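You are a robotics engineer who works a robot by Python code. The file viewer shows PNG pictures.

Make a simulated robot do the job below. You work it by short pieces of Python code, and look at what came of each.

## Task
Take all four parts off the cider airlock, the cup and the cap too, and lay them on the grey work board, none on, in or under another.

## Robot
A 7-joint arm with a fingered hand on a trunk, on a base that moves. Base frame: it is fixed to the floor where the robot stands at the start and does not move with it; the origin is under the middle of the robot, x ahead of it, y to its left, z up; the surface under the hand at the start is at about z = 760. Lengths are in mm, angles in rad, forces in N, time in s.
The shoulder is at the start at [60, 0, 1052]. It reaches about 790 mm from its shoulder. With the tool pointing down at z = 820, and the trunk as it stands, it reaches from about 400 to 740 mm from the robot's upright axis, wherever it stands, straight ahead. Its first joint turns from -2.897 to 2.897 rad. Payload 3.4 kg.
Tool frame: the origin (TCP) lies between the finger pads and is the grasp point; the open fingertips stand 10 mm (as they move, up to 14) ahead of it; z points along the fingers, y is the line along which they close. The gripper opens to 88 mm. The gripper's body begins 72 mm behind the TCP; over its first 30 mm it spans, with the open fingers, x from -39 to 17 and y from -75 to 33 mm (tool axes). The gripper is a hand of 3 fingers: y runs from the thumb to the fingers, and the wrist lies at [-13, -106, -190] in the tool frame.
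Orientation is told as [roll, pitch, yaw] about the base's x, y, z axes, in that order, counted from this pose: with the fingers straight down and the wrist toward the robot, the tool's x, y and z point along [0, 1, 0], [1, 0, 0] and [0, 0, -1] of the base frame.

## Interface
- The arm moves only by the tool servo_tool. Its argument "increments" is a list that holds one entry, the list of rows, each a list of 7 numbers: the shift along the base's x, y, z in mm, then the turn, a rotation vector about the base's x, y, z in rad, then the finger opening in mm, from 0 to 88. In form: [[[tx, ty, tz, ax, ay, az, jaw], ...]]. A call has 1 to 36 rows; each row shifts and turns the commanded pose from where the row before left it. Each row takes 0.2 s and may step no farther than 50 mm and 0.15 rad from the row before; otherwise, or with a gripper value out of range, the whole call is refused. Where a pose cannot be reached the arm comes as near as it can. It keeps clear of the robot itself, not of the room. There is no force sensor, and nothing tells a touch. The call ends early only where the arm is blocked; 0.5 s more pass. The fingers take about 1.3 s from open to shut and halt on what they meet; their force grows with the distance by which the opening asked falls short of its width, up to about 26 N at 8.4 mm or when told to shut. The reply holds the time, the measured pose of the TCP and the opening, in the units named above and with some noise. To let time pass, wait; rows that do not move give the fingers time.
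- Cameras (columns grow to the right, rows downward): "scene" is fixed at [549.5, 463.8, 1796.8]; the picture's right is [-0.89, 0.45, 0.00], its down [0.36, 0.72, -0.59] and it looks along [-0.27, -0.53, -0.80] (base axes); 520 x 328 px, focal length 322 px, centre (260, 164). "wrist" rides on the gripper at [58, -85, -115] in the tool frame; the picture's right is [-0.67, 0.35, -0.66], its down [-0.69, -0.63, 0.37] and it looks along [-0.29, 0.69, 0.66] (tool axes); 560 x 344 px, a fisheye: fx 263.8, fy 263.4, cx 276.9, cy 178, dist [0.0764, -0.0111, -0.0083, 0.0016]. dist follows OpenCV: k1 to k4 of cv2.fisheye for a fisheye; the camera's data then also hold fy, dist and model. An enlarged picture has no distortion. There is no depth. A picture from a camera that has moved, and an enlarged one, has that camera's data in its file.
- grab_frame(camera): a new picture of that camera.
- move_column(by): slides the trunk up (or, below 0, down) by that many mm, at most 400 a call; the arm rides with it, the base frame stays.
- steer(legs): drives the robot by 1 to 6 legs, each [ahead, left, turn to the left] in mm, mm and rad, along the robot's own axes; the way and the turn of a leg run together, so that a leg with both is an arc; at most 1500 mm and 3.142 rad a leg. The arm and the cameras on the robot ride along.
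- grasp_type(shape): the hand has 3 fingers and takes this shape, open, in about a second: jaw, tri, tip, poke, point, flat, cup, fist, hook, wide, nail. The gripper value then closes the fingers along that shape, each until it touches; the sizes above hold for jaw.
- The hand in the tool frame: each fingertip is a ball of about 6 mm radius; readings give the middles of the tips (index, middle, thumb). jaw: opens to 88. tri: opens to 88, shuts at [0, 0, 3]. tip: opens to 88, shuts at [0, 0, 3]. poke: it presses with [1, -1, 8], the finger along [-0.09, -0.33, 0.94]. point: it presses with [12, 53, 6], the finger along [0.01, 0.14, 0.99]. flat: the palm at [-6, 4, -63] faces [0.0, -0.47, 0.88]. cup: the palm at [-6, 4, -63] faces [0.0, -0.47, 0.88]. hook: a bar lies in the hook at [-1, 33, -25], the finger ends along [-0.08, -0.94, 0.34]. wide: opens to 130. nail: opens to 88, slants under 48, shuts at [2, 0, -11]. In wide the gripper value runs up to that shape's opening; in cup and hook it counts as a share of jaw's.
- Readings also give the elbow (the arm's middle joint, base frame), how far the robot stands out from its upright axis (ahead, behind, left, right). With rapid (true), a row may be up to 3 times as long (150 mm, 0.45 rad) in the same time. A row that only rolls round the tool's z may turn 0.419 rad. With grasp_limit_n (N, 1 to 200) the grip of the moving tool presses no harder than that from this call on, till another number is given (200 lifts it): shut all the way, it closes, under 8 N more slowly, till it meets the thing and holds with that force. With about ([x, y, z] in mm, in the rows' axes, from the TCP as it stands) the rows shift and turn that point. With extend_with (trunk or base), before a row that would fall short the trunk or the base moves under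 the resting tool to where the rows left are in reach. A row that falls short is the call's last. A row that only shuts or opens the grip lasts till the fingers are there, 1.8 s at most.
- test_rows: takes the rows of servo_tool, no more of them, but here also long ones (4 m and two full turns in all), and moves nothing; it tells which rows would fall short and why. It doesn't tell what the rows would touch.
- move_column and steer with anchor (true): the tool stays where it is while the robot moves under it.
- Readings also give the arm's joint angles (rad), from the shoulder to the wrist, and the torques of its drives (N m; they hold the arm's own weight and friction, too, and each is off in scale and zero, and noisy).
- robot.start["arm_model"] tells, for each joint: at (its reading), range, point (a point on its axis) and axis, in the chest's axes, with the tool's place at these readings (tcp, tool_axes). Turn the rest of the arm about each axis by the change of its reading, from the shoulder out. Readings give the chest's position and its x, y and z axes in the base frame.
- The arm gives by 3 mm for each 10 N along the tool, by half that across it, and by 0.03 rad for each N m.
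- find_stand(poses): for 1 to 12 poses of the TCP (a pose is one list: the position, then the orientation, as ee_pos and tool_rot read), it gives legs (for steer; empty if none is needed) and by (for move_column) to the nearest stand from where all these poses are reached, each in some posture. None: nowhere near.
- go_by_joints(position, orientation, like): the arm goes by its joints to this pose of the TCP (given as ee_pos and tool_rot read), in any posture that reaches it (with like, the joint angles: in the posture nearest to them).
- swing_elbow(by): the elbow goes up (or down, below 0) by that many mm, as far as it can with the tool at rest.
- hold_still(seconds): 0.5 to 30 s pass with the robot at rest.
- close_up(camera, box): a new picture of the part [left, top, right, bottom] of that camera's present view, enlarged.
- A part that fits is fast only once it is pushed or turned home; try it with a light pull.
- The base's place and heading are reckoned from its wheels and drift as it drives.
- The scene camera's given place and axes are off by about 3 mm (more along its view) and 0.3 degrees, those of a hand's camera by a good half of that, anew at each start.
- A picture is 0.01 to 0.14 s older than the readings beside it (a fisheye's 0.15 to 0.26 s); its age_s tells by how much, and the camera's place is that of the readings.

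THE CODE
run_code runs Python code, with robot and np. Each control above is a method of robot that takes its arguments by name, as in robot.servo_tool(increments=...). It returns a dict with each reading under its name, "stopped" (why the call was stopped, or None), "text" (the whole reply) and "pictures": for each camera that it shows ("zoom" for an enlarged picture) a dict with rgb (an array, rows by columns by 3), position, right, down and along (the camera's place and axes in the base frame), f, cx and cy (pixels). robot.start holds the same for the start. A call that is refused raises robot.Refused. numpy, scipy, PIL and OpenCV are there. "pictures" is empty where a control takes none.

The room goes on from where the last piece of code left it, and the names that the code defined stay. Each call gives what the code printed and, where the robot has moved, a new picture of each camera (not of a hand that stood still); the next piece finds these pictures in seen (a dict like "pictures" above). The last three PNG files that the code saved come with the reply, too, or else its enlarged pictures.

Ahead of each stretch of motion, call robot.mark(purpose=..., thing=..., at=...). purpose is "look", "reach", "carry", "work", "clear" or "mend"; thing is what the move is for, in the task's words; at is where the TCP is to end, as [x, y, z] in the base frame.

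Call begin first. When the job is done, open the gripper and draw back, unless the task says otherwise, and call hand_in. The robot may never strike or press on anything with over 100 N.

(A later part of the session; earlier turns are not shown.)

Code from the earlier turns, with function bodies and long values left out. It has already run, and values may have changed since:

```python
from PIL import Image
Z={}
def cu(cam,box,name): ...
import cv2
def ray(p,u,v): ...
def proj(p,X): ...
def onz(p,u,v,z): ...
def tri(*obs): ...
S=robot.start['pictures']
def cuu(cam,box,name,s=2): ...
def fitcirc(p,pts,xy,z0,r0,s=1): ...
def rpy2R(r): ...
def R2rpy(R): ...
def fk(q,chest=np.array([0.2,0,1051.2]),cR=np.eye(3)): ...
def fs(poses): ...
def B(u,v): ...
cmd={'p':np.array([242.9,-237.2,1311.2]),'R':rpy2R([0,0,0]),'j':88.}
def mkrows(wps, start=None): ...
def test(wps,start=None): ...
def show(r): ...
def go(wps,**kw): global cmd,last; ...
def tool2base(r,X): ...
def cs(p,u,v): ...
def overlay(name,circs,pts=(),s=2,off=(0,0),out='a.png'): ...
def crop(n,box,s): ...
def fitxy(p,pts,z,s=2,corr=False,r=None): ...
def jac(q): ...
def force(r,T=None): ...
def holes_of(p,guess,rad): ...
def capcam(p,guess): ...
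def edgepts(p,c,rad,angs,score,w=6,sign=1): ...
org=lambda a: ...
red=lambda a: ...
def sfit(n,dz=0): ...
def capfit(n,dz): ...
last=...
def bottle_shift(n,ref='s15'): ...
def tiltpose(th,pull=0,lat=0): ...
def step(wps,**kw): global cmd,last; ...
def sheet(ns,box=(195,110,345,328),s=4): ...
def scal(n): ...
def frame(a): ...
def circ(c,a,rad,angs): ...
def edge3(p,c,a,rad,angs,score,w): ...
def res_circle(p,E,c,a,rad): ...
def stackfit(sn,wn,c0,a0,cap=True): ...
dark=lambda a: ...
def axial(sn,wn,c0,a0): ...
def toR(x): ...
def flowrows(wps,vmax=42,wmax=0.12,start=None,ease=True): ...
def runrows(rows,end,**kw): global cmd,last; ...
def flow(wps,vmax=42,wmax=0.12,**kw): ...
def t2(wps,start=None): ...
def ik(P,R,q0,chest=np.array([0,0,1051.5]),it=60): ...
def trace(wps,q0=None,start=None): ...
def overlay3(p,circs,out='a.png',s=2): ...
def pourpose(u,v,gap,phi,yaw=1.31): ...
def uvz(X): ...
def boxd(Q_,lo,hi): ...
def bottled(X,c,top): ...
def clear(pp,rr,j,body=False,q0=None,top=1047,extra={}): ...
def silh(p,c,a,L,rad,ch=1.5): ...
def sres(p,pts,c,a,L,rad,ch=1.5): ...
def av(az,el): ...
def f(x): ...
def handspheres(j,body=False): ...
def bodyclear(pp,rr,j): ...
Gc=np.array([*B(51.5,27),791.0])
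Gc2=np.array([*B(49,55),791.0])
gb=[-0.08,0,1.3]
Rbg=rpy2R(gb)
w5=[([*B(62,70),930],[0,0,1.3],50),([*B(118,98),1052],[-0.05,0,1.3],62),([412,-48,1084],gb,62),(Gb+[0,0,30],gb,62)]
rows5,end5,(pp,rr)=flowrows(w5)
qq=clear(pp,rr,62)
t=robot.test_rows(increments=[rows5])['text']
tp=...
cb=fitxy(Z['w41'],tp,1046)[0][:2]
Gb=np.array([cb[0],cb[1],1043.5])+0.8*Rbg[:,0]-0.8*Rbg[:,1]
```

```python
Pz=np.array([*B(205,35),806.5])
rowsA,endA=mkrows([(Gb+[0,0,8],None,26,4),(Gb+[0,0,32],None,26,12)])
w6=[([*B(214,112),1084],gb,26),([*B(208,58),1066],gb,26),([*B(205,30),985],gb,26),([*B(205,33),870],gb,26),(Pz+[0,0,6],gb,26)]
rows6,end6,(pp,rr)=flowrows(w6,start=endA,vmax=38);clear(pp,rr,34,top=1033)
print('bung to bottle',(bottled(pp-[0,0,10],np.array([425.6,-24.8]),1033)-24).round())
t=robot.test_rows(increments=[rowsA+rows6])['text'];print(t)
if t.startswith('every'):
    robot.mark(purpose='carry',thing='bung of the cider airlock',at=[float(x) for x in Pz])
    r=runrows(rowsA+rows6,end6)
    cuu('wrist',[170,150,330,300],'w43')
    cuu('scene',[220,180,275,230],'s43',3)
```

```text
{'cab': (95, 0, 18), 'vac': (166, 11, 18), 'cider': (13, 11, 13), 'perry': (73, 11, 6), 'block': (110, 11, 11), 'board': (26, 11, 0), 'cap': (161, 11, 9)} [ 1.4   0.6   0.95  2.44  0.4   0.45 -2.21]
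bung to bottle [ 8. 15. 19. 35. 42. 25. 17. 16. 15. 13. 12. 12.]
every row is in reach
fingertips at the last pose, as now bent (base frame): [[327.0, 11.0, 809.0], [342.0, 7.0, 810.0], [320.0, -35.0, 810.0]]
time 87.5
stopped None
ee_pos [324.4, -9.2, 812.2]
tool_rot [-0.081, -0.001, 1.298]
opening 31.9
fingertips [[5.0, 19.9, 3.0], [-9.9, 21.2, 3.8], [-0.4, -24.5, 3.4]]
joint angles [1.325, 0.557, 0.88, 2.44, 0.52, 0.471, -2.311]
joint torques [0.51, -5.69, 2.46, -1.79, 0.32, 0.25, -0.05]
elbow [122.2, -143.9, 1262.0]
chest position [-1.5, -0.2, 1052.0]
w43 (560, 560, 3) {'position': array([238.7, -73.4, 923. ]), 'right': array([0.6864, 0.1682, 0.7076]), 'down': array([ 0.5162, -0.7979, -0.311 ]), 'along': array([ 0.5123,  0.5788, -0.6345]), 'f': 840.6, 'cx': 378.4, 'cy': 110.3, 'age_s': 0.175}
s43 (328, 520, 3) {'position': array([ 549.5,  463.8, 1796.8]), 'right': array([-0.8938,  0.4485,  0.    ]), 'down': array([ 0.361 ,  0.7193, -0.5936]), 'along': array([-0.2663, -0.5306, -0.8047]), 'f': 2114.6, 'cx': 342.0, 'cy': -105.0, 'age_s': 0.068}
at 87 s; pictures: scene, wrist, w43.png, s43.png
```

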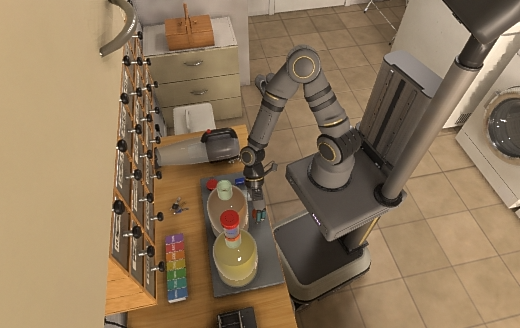

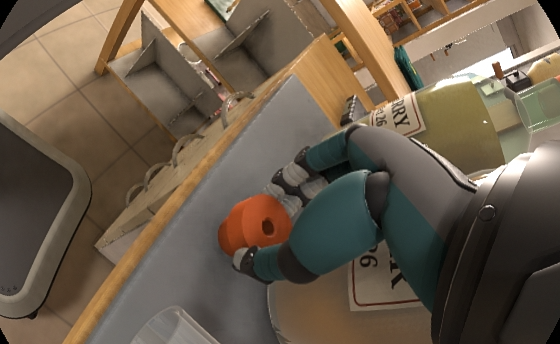

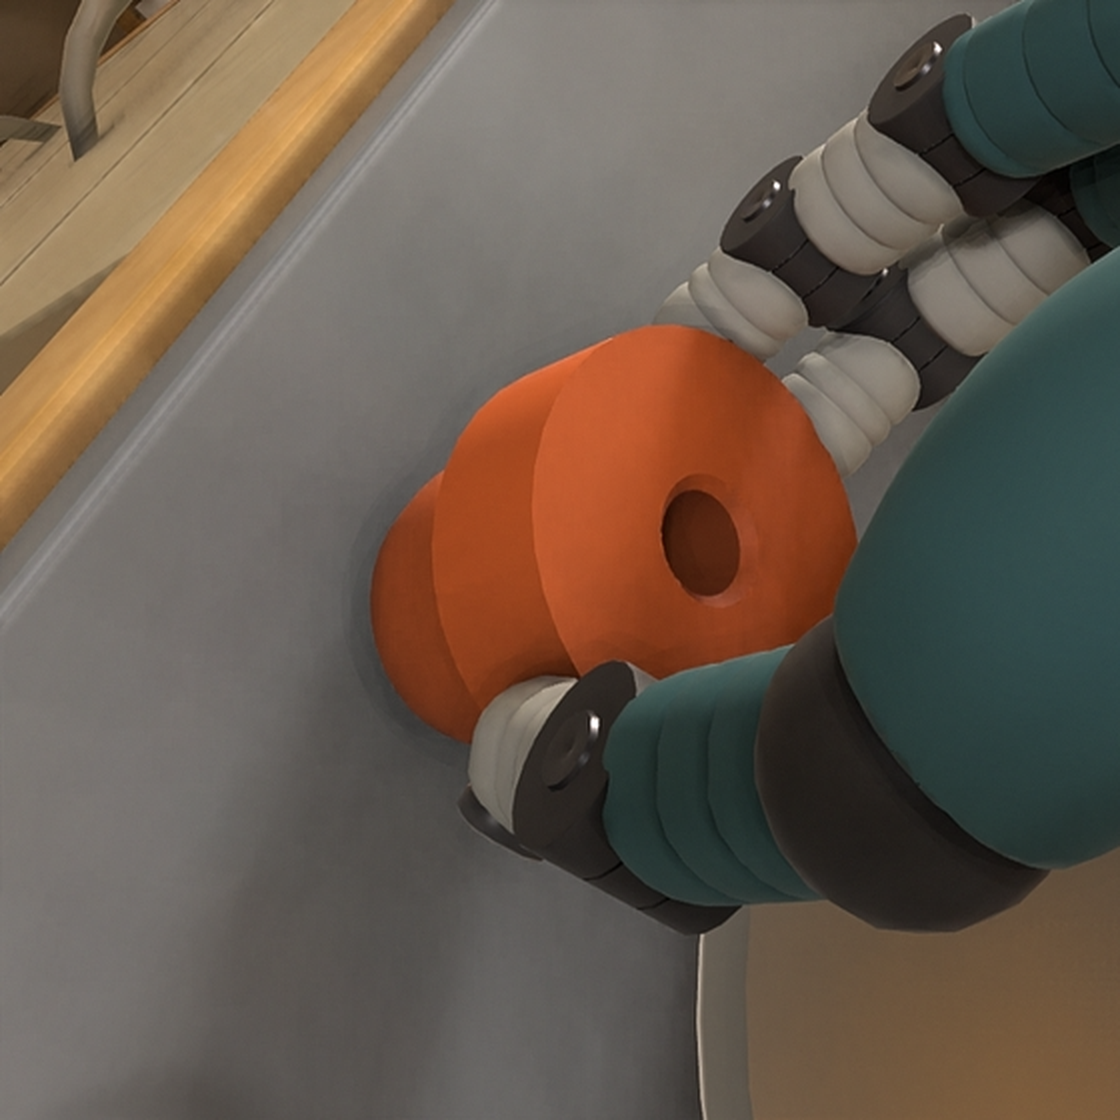

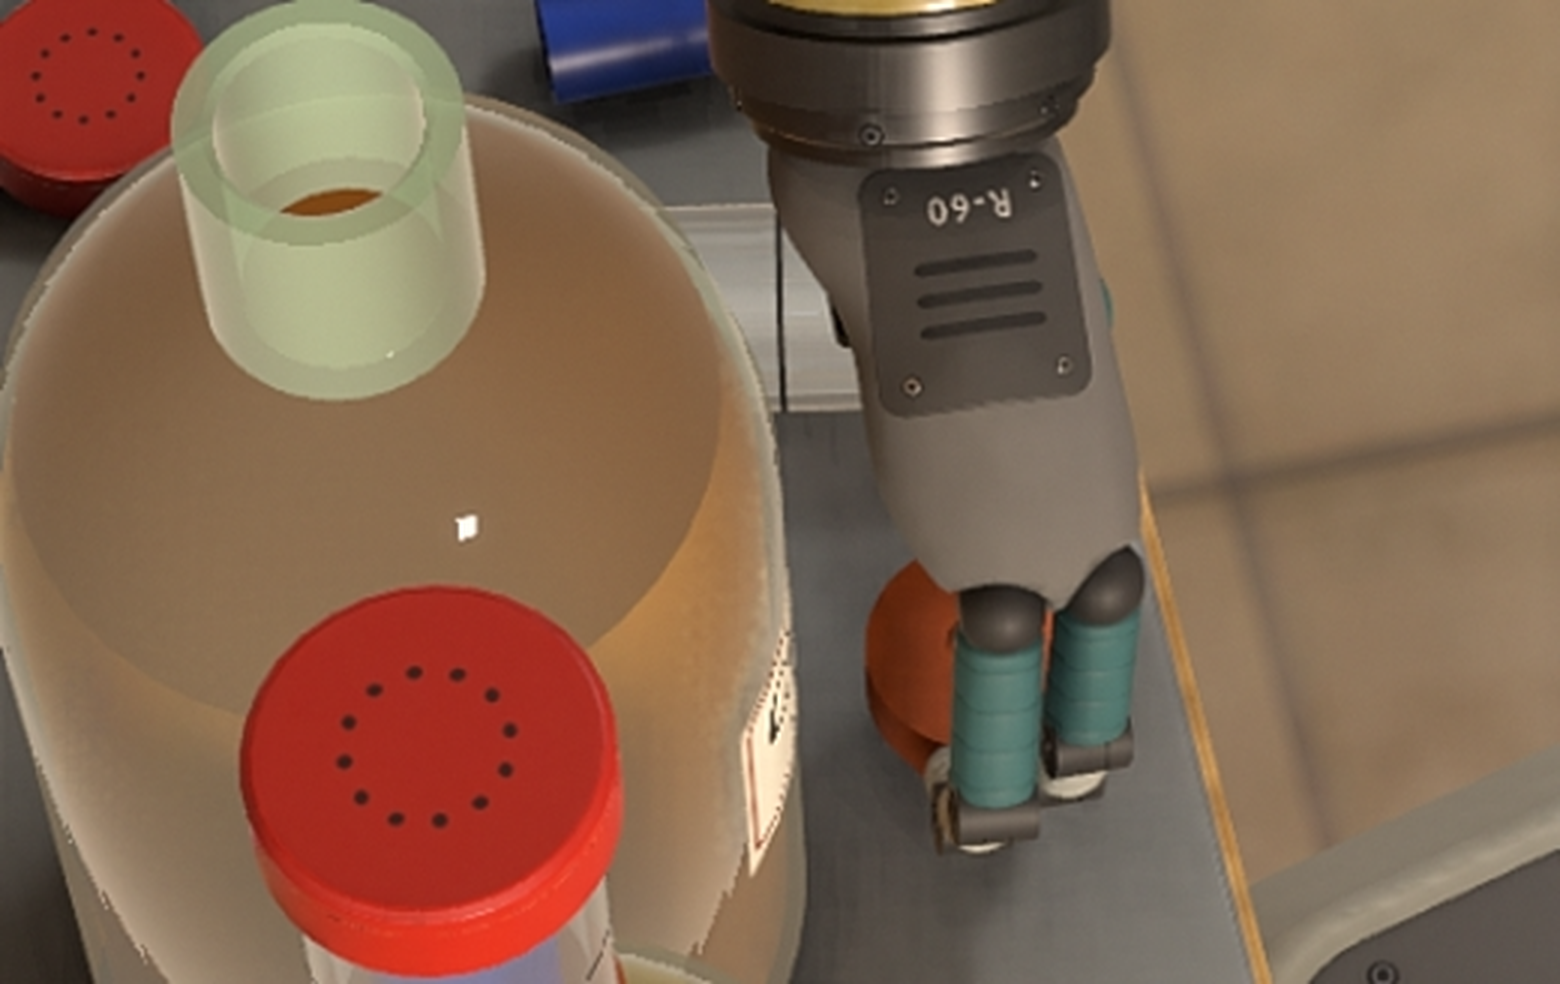

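```python
Tz=np.array(last['joint torques'])
r=go([(Pz+[0,0,-0.8],None,26,2.3)])
print(force(r,Tz))
cuu('wrist',[170,150,330,300],'w44')
```

```text
time 88.4
stopped None
ee_pos [325.6, -10.4, 805.9]
tool_rot [-0.081, -0.003, 1.298]
opening 31.9
fingertips [[5.0, 19.9, 3.0], [-9.9, 21.2, 3.8], [-1.1, -25.3, 2.9]]
joint angles [1.314, 0.581, 0.862, 2.435, 0.508, 0.456, -2.318]
joint torques [-0.25, -5.15, 1.29, -1.14, -0.11, 0.04, 0.0]
elbow [126.7, -148.0, 1257.2]
chest position [-1.6, -0.3, 1052.2]
[ 0.3  0.8 -8. ]
w44 (560, 560, 3) {'position': array([238.1, -74.7, 918. ]), 'right': array([0.6868, 0.1675, 0.7072]), 'down': array([ 0.5172, -0.7963, -0.3137]), 'along': array([ 0.5107,  0.5813, -0.6335]), 'f': 840.6, 'cx': 378.4, 'cy': 110.3, 'age_s': 0.194}
at 88 s; pictures: scene, wrist, w44.png
```

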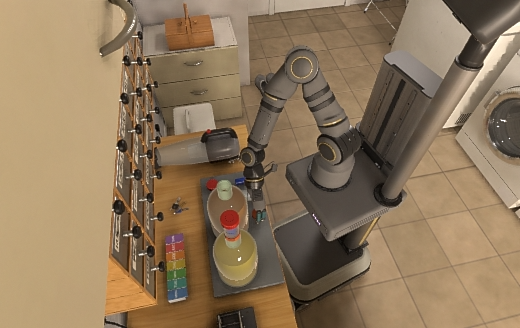

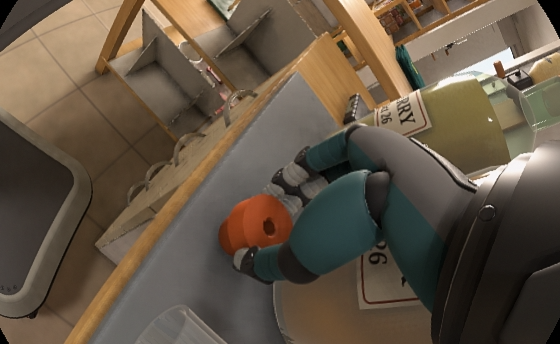

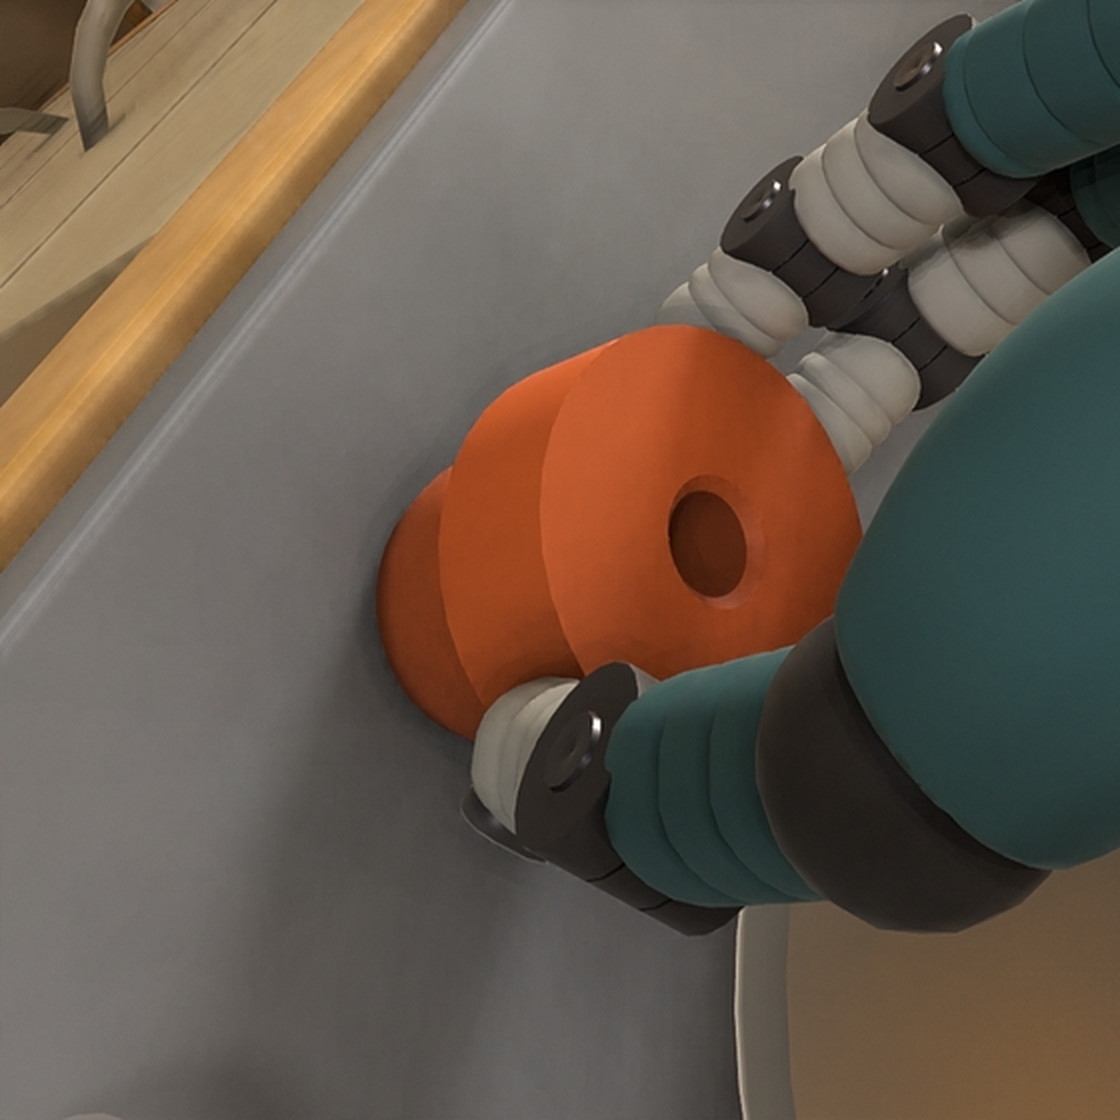

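```python
rowsA,endA=mkrows([(Pz+[0,0,0.7],None,36),(None,None,43),(None,None,50),(None,None,56),(Pz+[0,0,18],None,58,9)])
w7=[([*B(203,32),870],gb,66),([*B(170,25),960],[-0.04,0,1.25],80),([*B(110,30),1010],[0,0,1.15],88)]
rows7,end7,(pp,rr)=flowrows(w7,start=endA,vmax=38);clear(pp,rr,80,top=1033)
t=robot.test_rows(increments=[rowsA+rows7])['text'];print(t)
if t.startswith('every'):
    robot.mark(purpose='clear',thing='bung of the cider airlock',at=[float(x) for x in end7['p']])
    r=runrows(rowsA+rows7,end7)
    cuu('scene',[195,160,290,300],'s44',3)
    cuu('wrist',[90,130,290,344],'w45')
```

```text
{'cab': (198, 3, 18), 'vac': (171, 0, 18), 'cider': (13, 0, 13), 'perry': (64, 0, 6), 'block': (103, 0, 2), 'board': (38, 0, 0), 'cap': (148, 0, 2)} [ 1.9  -0.29  1.01  2.2   0.79  1.53 -2.32]
every row is in reach
fingertips at the last pose, as now bent (base frame): [[301.0, -81.0, 1006.0], [315.0, -86.0, 1006.0], [288.0, -124.0, 1006.0]]
time 92.7
stopped None
ee_pos [296.8, -101.6, 1007.1]
tool_rot [-0.002, 0.003, 1.151]
opening 85.0
fingertips [[5.0, 48.2, 2.1], [-9.3, 50.1, 3.6], [0.4, -50.2, 0.9]]
joint angles [1.815, -0.243, 0.948, 2.194, 0.757, 1.494, -2.283]
joint torques [0.31, -0.75, -1.11, -4.49, 0.28, 0.24, 0.02]
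elbow [97.4, 35.2, 1306.8]
chest position [-1.6, -0.2, 1052.0]
s44 (328, 520, 3) {'position': array([ 549.5,  463.8, 1796.8]), 'right': array([-0.8938,  0.4485,  0.    ]), 'down': array([ 0.361 ,  0.7193, -0.5936]), 'along': array([-0.2663, -0.5306, -0.8047]), 'f': 755.2, 'cx': 301.0, 'cy': 9.4, 'age_s': 0.077}
w45 (560, 560, 3) {'position': array([ 208.4, -155.3, 1125.1]), 'right': array([0.7548, 0.0458, 0.6544]), 'down': array([ 0.3672, -0.8561, -0.3637]), 'along': array([ 0.5436,  0.5148, -0.663 ]), 'f': 531.0, 'cx': 516.2, 'cy': 113.0, 'age_s': 0.185}
at 93 s; pictures: scene, wrist, s44.png, w45.png
```

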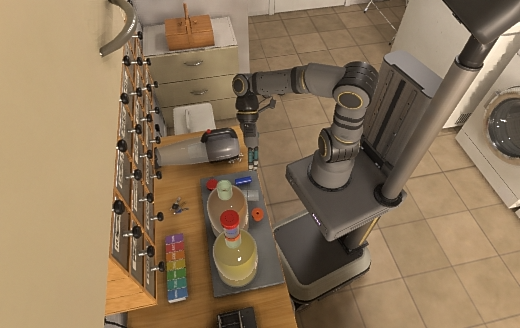

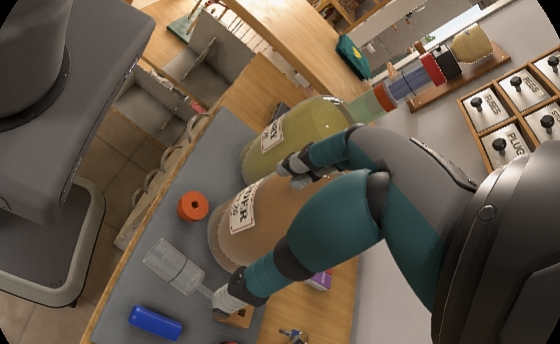

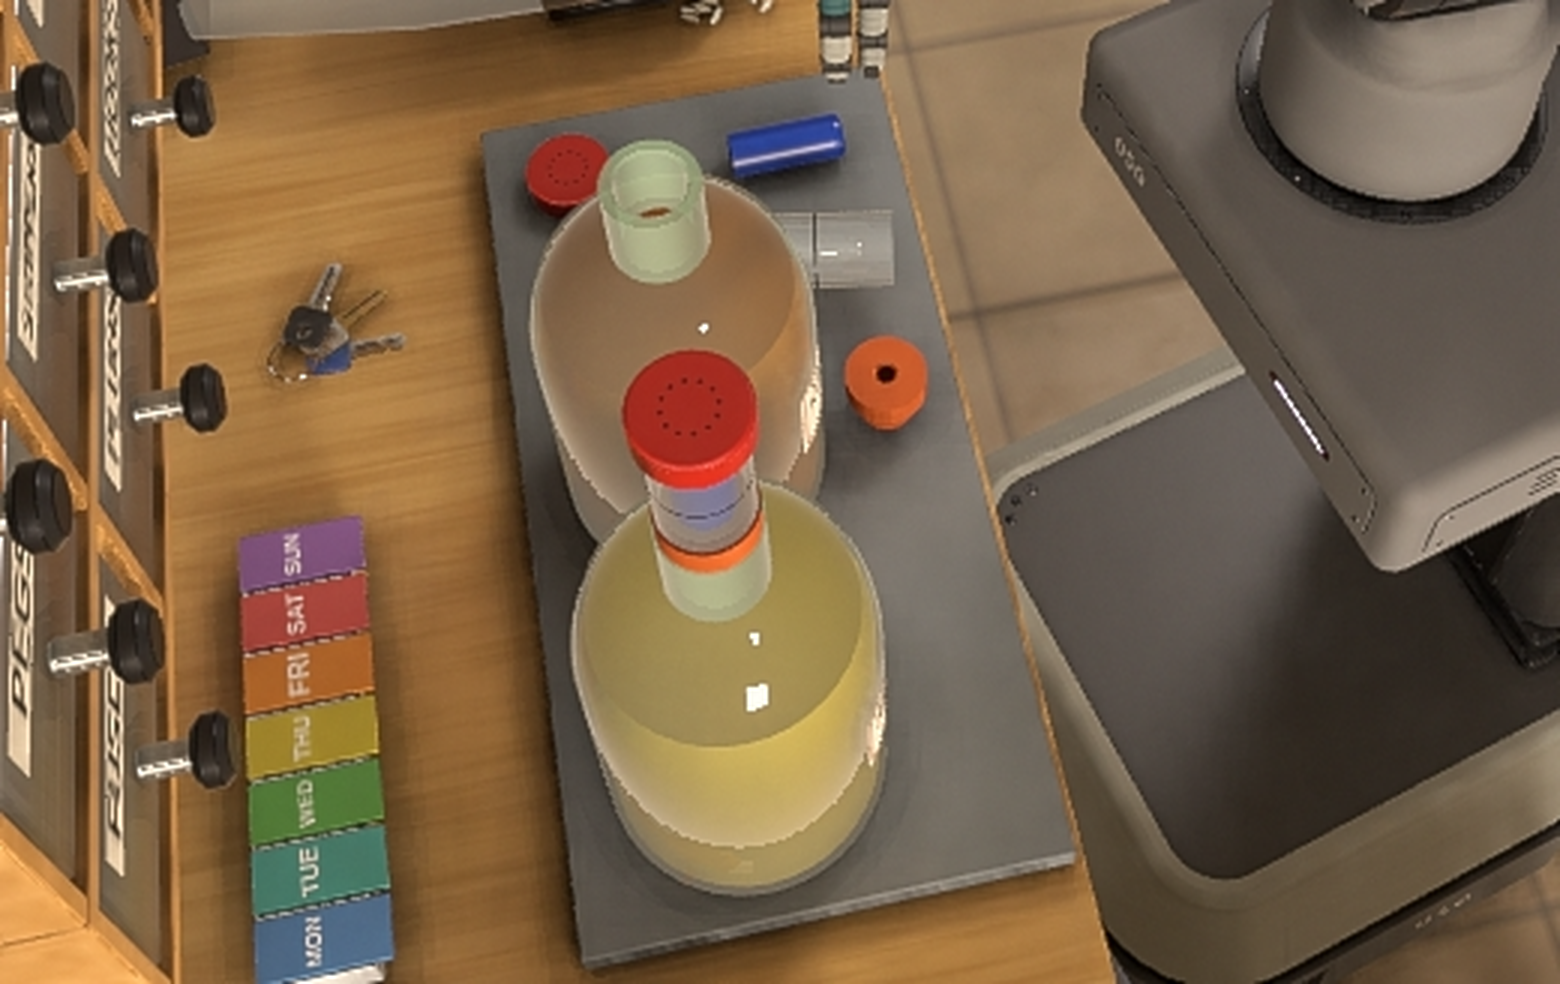

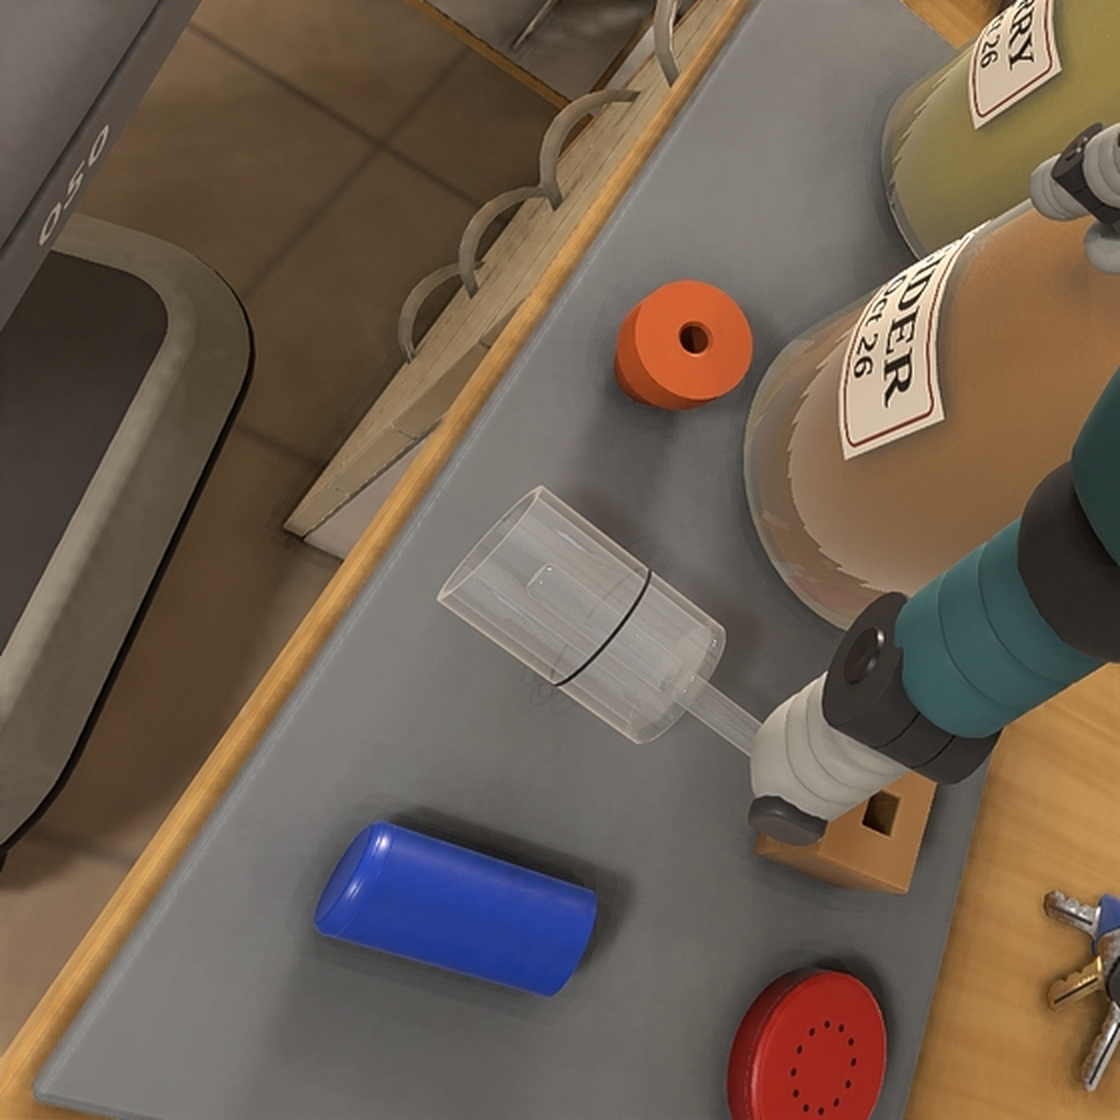

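```python
cu('scene',[215,160,270,210],'s45');cu('scene',[190,130,255,200],'s46');print(bottle_shift('s46','s4'))
now=robot.grab_frame(camera='scene')['pictures']['scene']['rgb']
d1=np.clip(128+2*(Z['s45']['rgb'].astype(int)-Z['s41']['rgb']),0,255).astype(np.uint8)
d2=np.clip(128+2*(now.astype(int)-S['scene']['rgb']),0,255).astype(np.uint8)
Image.fromarray(cv2.resize(np.vstack([d1,d2]),None,fx=2,fy=2)).save('a.png')
```

```text
s45 (328, 520, 3) {'position': array([ 549.5,  463.8, 1796.8]), 'right': array([-0.8938,  0.4485,  0.    ]), 'down': array([ 0.361 ,  0.7193, -0.5936]), 'along': array([-0.2663, -0.5306, -0.8047]), 'f': 2114.6, 'cx': 374.8, 'cy': 26.2, 'age_s': 0.077}
s46 (328, 520, 3) {'position': array([ 549.5,  463.8, 1796.8]), 'right': array([-0.8938,  0.4485,  0.    ]), 'down': array([ 0.361 ,  0.7193, -0.5936]), 'along': array([-0.2663, -0.5306, -0.8047]), 'f': 1510.4, 'cx': 435.7, 'cy': 159.3, 'age_s': 0.077}
[-0.06 -0.03]
at 93 s; pictures: s45.png, s46.png, a.png
```

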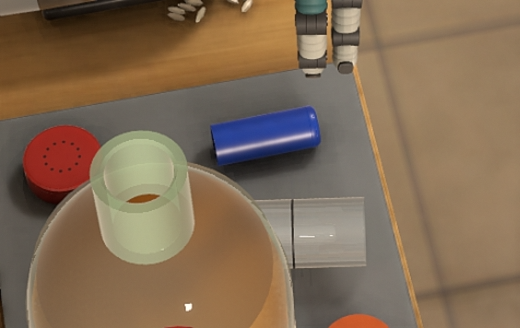

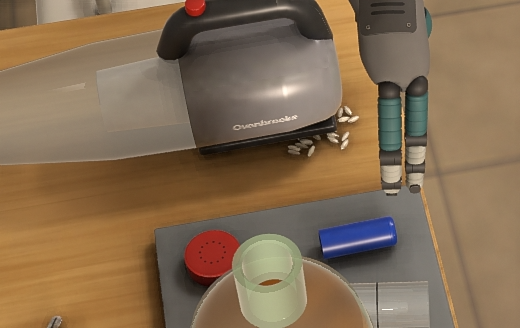

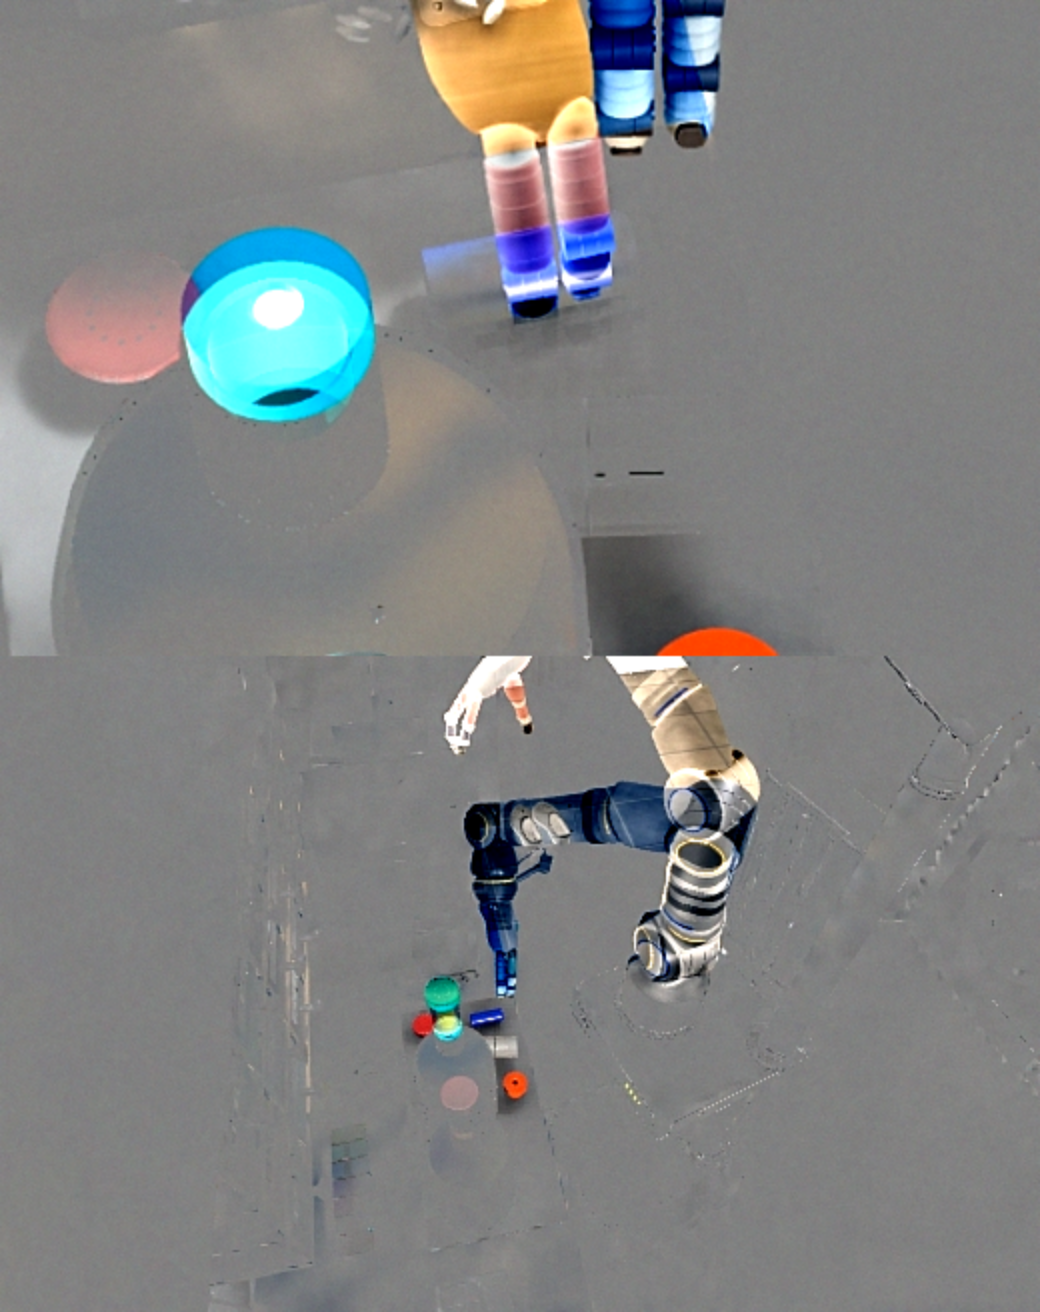

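Request:
hand_in()

```text
Handed in.
```

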